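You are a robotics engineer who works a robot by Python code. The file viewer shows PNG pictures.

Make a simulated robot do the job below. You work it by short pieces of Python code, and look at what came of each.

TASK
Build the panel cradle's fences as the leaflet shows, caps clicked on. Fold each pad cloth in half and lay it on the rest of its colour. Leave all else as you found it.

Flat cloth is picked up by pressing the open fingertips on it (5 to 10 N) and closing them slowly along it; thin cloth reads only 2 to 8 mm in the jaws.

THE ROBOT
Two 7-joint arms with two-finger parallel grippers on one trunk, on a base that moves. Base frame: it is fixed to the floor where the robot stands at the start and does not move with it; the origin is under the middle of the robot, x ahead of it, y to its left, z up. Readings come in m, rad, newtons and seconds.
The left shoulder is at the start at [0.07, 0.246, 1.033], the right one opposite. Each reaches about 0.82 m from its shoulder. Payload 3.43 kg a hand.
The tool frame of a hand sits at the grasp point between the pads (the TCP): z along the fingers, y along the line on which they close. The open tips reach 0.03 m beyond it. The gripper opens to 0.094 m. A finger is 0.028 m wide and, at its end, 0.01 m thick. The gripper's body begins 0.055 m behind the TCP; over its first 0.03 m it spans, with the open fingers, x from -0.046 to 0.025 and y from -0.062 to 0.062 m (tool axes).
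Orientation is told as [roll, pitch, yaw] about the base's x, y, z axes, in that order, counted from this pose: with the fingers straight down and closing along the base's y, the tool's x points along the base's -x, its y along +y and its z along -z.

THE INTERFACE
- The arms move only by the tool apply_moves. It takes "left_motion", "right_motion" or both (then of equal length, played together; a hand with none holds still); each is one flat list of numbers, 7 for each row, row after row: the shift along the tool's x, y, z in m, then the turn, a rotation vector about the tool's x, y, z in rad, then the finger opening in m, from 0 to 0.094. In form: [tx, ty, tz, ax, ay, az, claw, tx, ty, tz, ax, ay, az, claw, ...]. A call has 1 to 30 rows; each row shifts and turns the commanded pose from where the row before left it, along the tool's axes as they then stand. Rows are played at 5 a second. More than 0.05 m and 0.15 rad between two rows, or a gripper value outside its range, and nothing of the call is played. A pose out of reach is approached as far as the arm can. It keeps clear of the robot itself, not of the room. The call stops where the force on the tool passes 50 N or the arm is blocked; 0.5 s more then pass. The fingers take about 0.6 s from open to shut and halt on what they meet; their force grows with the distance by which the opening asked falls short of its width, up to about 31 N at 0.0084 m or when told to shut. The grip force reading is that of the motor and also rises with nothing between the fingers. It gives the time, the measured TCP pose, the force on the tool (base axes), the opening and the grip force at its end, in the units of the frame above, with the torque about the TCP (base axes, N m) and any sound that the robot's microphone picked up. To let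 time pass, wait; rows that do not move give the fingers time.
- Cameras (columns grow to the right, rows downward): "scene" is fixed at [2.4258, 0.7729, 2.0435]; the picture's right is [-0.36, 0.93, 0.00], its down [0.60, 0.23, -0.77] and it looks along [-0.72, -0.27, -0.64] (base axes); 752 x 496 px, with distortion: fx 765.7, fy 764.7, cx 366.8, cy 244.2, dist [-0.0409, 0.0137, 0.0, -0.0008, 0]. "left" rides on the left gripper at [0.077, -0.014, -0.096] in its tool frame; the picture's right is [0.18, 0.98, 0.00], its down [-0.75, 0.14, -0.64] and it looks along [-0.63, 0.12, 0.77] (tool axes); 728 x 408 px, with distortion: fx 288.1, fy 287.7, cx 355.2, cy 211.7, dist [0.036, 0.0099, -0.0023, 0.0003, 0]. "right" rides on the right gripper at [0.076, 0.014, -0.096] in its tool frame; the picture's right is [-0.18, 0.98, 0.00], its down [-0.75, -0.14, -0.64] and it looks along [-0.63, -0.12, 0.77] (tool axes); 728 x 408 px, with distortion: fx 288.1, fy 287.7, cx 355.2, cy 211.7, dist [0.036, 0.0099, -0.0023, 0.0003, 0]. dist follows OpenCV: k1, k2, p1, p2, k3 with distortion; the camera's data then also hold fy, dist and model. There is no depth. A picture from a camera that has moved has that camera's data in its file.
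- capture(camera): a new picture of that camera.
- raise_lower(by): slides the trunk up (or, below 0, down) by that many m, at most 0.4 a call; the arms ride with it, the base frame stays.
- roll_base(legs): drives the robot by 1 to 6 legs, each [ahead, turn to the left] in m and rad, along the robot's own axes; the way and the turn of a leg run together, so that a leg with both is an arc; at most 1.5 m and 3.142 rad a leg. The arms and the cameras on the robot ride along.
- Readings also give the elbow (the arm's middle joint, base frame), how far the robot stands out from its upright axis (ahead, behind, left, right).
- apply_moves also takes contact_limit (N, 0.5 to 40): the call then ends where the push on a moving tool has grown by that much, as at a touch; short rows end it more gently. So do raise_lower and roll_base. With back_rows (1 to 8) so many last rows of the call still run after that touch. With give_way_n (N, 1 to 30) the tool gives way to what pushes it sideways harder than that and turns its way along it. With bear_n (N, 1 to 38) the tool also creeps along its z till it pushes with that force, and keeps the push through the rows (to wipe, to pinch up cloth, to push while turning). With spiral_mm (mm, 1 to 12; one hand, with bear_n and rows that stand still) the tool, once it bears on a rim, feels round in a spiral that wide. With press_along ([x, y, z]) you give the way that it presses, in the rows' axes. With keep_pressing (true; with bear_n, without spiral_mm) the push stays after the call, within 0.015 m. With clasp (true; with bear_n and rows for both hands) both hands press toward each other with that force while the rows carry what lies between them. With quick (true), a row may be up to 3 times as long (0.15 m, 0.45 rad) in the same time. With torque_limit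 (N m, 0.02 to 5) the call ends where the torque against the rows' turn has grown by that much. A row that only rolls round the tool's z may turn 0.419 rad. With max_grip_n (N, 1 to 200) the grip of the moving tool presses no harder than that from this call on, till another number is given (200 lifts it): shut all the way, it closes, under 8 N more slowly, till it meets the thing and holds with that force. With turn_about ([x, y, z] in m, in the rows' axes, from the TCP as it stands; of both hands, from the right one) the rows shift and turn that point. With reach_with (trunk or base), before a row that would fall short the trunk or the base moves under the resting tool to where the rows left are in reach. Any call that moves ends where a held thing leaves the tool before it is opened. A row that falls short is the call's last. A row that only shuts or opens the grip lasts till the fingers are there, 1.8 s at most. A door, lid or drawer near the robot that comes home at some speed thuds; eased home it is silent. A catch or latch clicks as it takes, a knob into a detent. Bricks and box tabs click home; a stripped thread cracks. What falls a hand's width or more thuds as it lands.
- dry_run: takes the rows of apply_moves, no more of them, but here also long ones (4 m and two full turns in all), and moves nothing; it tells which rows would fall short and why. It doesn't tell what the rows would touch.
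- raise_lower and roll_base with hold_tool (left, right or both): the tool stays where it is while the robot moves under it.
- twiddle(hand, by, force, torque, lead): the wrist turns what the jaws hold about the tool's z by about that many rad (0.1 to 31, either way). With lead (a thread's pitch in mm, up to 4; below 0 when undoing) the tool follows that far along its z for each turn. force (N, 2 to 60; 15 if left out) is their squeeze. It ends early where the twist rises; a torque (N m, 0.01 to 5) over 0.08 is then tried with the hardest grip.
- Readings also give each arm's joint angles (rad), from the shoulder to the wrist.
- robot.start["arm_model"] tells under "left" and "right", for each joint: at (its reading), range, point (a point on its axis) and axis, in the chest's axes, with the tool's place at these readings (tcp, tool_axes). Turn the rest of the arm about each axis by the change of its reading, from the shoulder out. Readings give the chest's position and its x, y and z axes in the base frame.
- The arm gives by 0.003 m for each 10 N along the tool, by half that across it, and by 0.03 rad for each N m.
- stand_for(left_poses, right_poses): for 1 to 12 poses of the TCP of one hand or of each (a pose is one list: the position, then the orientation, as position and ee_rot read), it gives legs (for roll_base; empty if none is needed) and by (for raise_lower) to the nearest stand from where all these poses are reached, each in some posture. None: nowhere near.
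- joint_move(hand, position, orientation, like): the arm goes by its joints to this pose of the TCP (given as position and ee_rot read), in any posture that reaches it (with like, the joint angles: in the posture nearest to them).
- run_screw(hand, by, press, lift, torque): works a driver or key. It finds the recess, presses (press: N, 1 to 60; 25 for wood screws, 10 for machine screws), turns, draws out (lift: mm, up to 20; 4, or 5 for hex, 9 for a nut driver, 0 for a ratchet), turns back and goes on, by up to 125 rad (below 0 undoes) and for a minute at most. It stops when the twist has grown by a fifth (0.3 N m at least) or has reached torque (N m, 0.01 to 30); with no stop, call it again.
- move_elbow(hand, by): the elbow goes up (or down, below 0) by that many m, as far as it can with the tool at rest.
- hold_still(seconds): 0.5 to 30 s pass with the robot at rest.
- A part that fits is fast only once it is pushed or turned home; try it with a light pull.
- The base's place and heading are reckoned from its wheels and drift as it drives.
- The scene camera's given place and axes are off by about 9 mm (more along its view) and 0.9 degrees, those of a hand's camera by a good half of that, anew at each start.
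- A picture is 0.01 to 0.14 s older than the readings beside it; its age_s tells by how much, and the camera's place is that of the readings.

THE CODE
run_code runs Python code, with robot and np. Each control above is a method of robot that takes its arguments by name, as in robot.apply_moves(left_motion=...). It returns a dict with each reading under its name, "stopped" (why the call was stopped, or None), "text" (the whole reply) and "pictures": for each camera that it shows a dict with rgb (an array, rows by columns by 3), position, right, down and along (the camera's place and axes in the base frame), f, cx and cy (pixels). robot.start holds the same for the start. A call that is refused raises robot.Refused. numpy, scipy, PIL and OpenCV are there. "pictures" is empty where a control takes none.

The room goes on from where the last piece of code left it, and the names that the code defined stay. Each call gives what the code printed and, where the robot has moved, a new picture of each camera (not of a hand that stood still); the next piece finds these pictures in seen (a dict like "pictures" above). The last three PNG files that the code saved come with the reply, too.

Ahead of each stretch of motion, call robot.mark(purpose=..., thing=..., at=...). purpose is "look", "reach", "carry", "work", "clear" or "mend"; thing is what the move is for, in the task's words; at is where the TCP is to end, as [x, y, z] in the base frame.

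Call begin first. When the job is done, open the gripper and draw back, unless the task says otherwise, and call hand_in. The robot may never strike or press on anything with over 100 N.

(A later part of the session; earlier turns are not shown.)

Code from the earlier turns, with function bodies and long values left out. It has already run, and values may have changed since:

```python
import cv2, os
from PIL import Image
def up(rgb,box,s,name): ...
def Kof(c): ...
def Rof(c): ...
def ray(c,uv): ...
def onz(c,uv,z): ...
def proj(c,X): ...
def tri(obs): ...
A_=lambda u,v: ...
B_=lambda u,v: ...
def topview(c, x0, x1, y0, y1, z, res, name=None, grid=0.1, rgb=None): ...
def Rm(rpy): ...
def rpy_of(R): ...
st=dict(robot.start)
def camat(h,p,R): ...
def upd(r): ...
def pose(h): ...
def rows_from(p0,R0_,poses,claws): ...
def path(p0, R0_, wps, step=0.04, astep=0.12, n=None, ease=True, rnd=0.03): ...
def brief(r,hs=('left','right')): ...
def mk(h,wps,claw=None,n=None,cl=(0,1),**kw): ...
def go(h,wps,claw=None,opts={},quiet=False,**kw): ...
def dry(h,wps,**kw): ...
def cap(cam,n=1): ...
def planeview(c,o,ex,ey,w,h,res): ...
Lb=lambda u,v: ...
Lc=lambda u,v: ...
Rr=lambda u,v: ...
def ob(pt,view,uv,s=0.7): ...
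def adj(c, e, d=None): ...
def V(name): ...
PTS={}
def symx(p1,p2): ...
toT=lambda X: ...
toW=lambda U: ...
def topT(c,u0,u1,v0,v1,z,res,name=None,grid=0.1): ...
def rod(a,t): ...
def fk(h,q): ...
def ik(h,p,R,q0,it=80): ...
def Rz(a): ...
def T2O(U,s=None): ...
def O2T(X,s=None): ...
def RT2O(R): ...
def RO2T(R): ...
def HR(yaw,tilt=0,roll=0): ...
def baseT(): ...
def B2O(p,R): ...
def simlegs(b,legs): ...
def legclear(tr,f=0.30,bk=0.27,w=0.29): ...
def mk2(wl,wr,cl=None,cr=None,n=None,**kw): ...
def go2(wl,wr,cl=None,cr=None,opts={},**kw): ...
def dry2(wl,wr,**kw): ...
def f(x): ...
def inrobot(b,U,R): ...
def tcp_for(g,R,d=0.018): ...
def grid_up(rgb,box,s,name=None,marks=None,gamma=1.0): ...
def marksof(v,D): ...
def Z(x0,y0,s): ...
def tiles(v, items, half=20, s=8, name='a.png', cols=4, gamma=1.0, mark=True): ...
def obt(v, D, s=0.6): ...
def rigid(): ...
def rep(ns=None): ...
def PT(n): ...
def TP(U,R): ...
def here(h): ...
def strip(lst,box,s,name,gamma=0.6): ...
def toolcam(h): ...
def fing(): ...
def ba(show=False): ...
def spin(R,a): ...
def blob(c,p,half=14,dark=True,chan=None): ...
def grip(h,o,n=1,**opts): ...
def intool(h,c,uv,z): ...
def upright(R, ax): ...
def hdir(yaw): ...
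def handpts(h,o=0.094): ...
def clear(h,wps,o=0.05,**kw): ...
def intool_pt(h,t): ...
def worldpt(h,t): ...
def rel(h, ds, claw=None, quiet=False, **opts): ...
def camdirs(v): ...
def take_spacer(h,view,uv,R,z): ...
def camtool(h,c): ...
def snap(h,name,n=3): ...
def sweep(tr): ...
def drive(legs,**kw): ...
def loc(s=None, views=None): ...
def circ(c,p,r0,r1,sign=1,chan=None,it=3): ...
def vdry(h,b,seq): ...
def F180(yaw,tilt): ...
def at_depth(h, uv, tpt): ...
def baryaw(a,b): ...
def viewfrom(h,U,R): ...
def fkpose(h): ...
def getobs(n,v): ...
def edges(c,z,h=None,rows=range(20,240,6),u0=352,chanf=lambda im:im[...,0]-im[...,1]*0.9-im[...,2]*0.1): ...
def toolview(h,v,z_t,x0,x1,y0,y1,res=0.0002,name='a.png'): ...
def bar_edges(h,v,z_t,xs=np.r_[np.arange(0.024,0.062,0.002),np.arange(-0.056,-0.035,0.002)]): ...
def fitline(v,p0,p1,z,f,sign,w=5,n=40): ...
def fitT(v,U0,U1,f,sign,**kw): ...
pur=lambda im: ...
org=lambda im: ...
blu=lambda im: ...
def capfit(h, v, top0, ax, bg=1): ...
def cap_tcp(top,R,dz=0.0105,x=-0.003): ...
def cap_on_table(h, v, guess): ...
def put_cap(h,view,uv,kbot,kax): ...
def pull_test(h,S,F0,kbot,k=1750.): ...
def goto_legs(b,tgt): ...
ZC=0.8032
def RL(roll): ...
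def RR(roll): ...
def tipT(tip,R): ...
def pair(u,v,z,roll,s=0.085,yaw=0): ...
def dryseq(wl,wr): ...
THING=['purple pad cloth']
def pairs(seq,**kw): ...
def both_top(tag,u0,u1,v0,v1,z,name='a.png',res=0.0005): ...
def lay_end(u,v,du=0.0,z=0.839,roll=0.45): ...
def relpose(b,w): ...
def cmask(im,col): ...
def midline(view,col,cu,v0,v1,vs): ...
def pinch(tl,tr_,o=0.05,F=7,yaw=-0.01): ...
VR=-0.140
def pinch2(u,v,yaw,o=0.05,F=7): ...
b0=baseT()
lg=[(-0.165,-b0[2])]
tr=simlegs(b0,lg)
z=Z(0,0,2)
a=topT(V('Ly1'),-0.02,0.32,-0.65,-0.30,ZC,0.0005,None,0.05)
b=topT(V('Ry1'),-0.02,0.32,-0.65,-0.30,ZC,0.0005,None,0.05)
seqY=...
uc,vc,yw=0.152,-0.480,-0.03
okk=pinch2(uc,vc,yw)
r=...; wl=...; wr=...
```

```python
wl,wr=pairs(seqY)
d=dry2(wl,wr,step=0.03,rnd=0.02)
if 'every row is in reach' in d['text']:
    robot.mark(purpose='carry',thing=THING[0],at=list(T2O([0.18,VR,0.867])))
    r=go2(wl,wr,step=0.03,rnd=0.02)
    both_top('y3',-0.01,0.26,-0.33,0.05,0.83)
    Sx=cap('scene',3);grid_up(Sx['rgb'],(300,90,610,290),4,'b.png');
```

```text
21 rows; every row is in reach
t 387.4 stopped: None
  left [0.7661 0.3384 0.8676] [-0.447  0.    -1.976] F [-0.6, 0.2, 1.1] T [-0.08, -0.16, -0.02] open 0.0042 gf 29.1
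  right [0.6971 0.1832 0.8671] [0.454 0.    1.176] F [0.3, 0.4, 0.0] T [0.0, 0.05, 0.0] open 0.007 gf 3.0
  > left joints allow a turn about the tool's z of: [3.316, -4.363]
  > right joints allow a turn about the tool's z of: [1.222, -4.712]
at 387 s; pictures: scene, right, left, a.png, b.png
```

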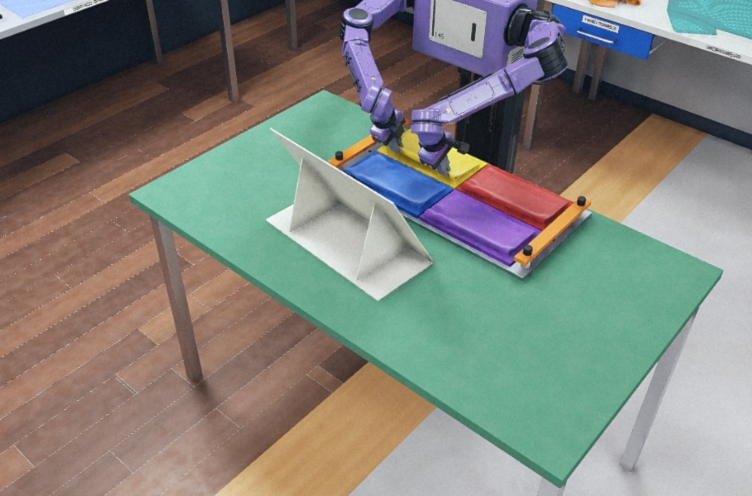

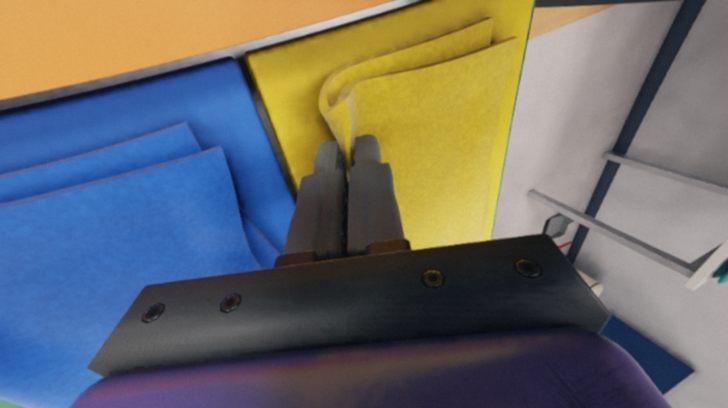

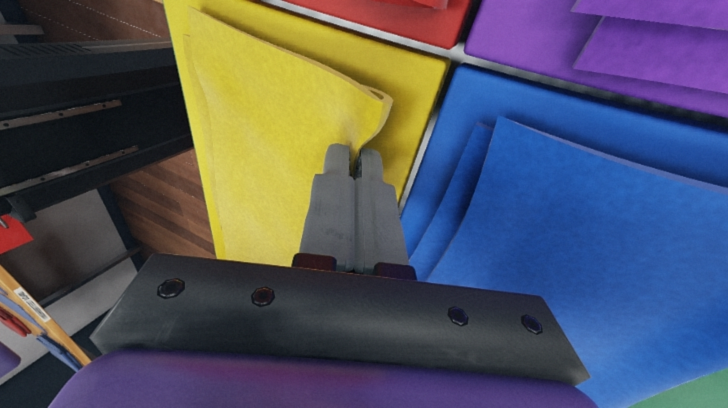

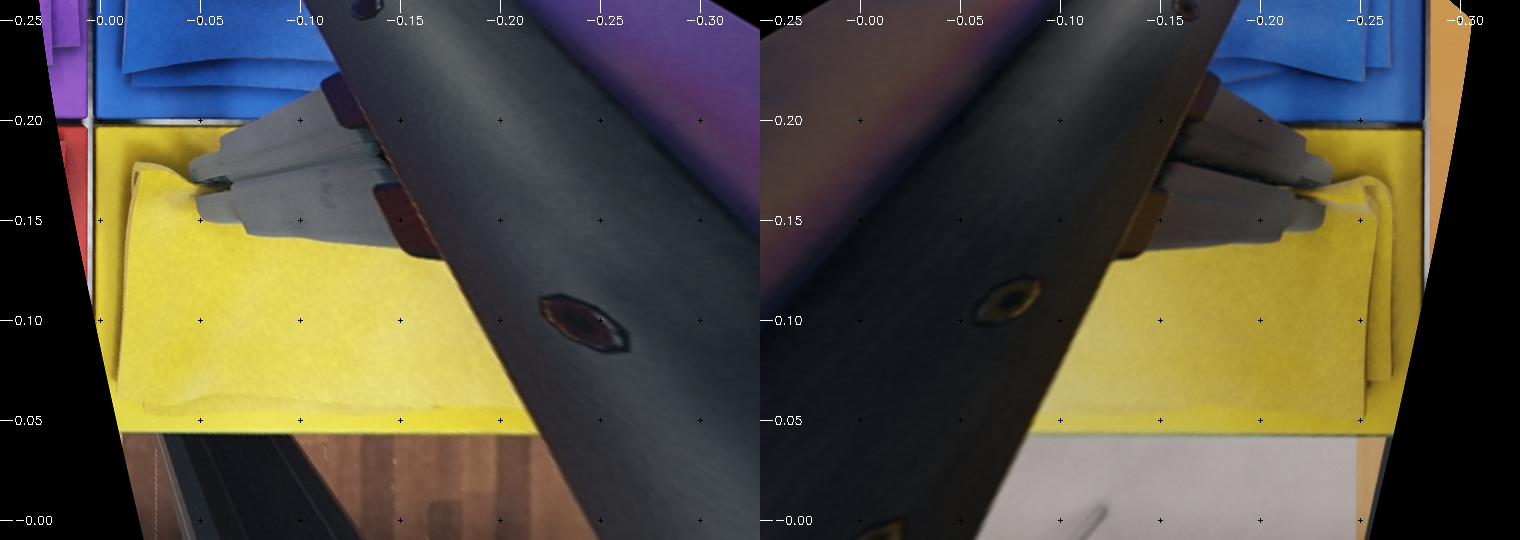

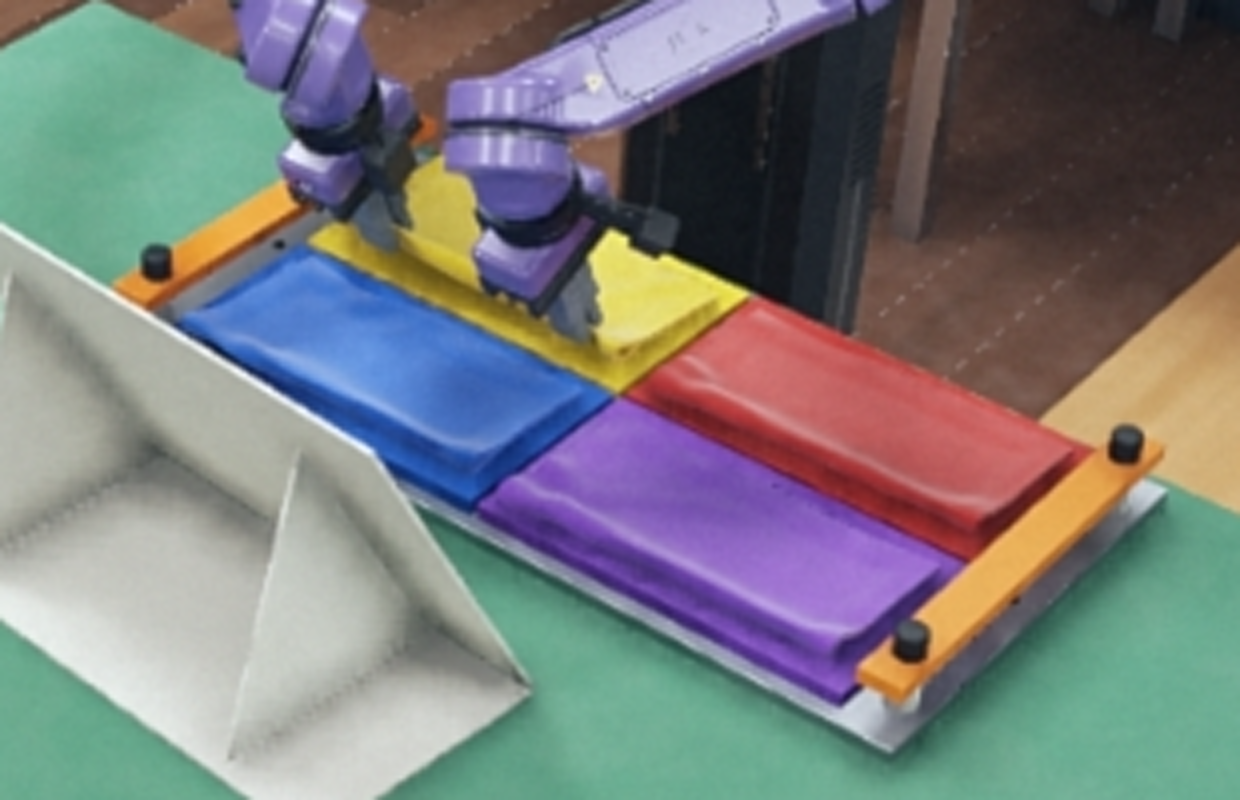

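```python
lay_end(0.168,VR)
wl,wr=pairs([(0.185,VR,0.90,0.35),(0.13,VR,1.03,0.0)])
d=dry2(wl,wr,step=0.03,rnd=0.02)
robot.mark(purpose='clear',thing=THING[0],at=list(T2O([0.13,VR,1.06])))
r=go2(wl,wr,0.07,0.07,step=0.03,rnd=0.02)
both_top('y4',0.0,0.42,-0.36,0.36,0.83,res=0.0008)
Sx=cap('scene',4);grid_up(Sx['rgb'],(300,90,610,290),4,'b.png');
```

```text
t 389.0 stopped: None
  > left joints allow a turn about the tool's z of: [3.316, -4.363]
  > right joints allow a turn about the tool's z of: [1.222, -4.712]
8 rows; every row is in reach
t 391.2 stopped: None
  left [0.7179 0.3582 1.0599] [ 0.     0.002 -1.967] F [0.1, -0.3, 0.1] T [0.06, 0.0, -0.01] open 0.0705 gf 0.0
  right [0.6513 0.2022 1.059 ] [ 0.    -0.004  1.164] F [1.0, 0.0, -0.6] T [0.02, 0.13, 0.0] open 0.0702 gf 0.2
  > left joints allow a turn about the tool's z of: [3.665, -3.665]
  > right joints allow a turn about the tool's z of: [0.698, -5.236]
at 391 s; pictures: scene, right, left, a.png, b.png
```

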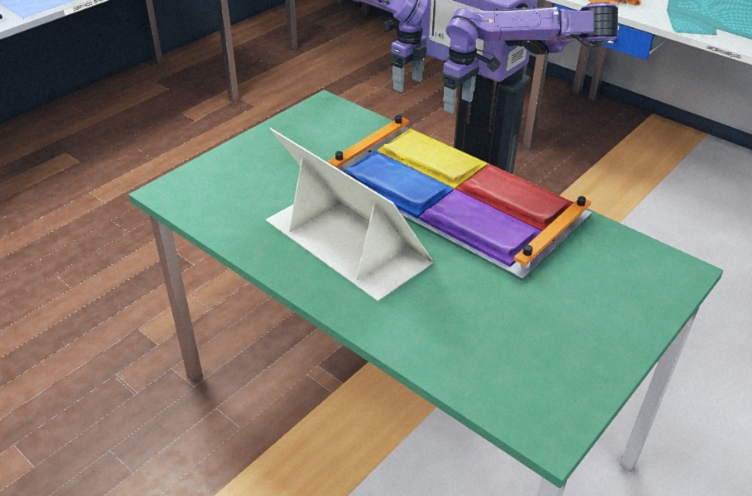

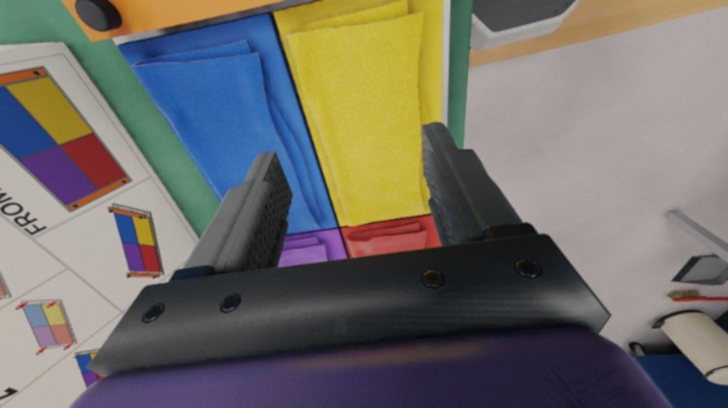

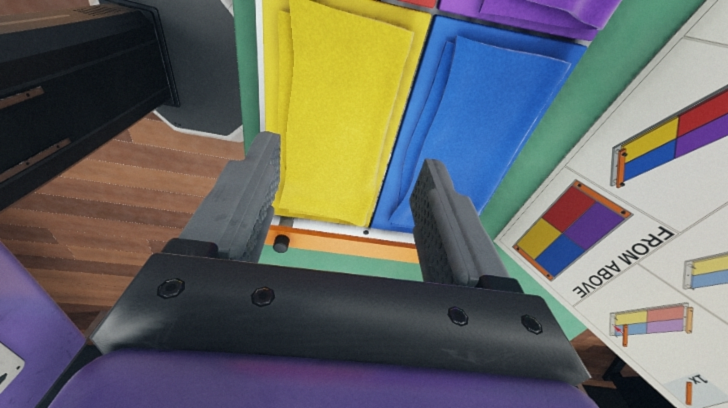

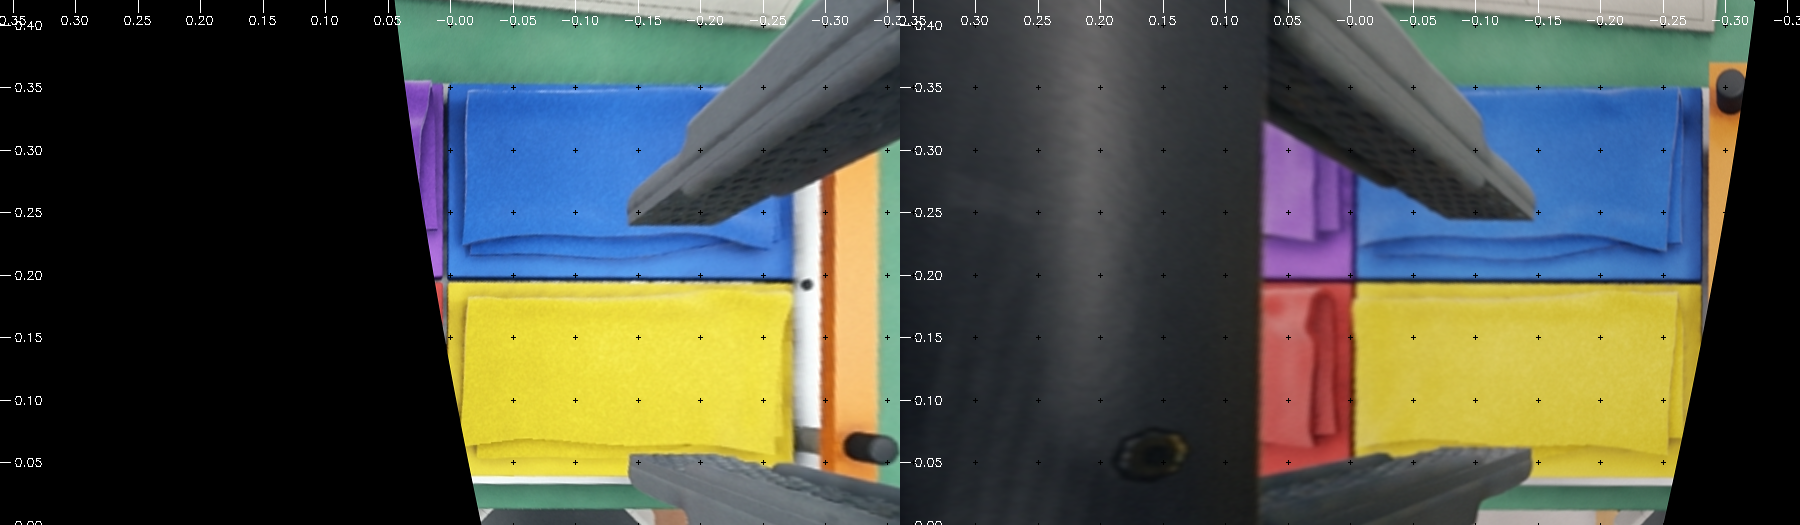

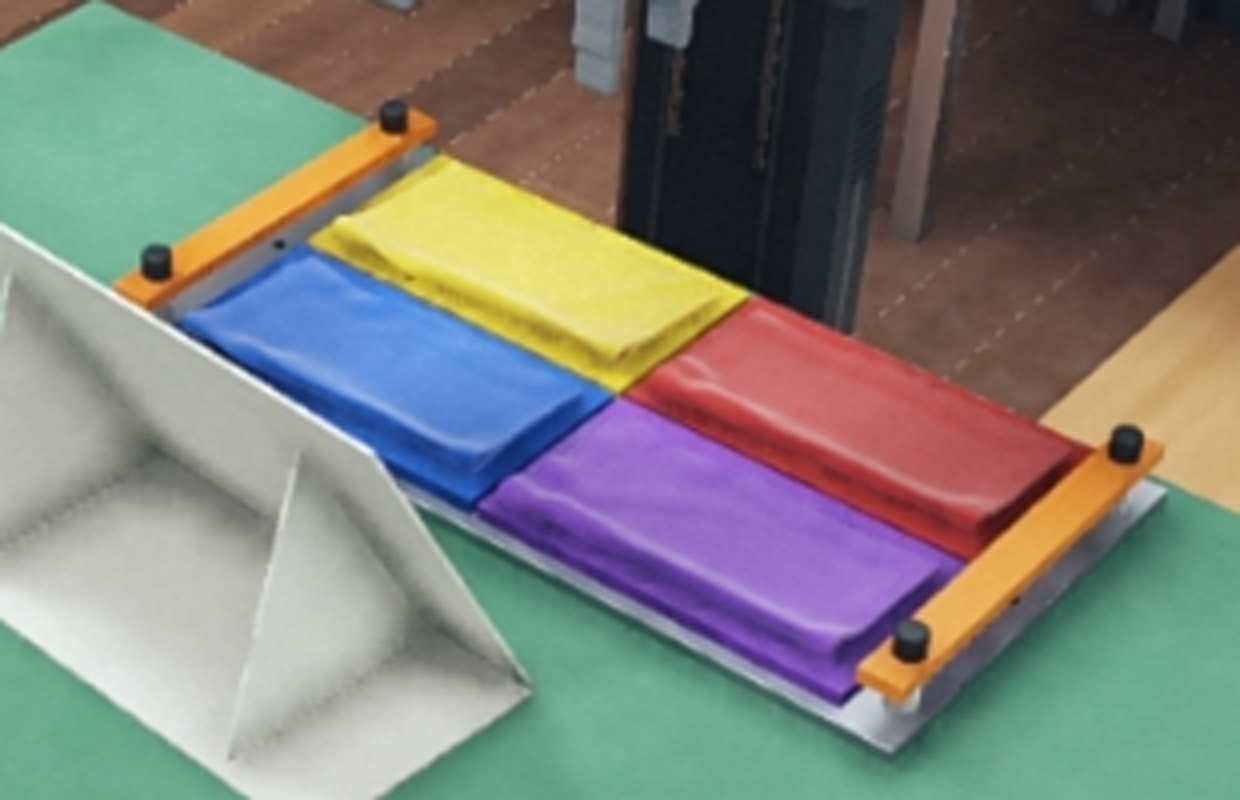

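```python
S0=robot.start['pictures']['scene']['rgb'];S1=cap('scene',4)['rgb']
d=np.abs(cv2.GaussianBlur(S0.astype('f4'),(0,0),1)-cv2.GaussianBlur(S1.astype('f4'),(0,0),1)).max(2)
D=np.repeat(np.clip(d*4,0,255).astype('u1')[...,None],3,2)
Image.fromarray(np.vstack([np.hstack([S0,S1]),np.hstack([D,(S0//2+S1//2)])])).save('a.png')
print(st['left_opening'],st['right_opening'],here('left')[0],here('right')[0])
```

```text
0.0705 0.0702 [ 0.1302 -0.0554  1.0599] [ 0.1297 -0.225   1.059 ]
at 391 s; pictures: a.png
```

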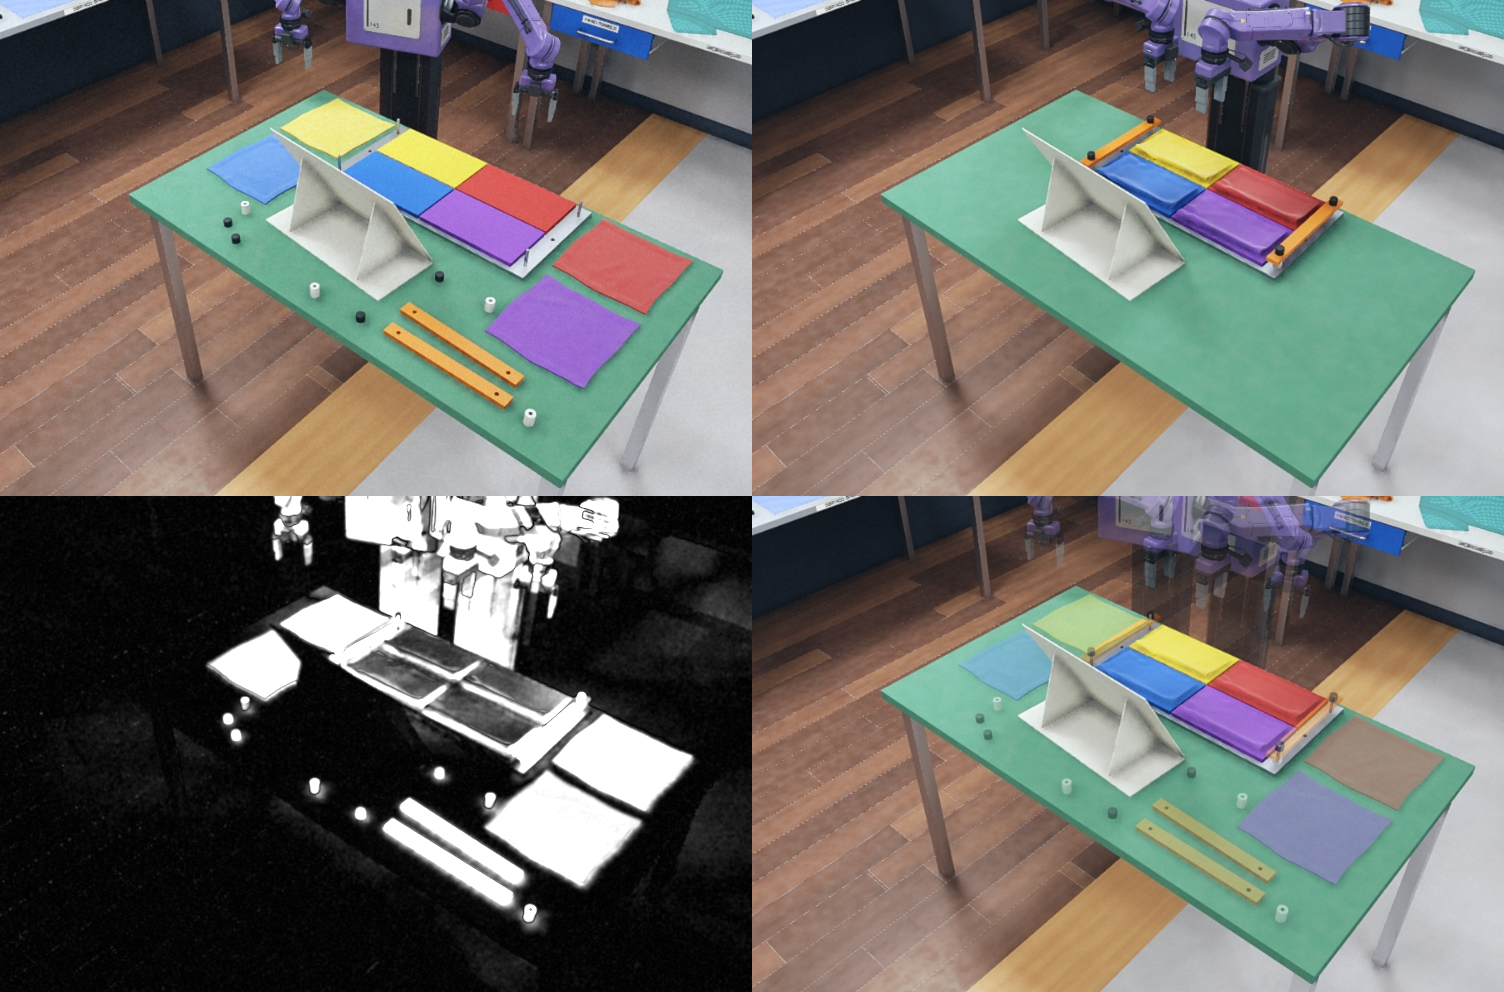

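Request:
hand_in()

```text
Handed in.
```

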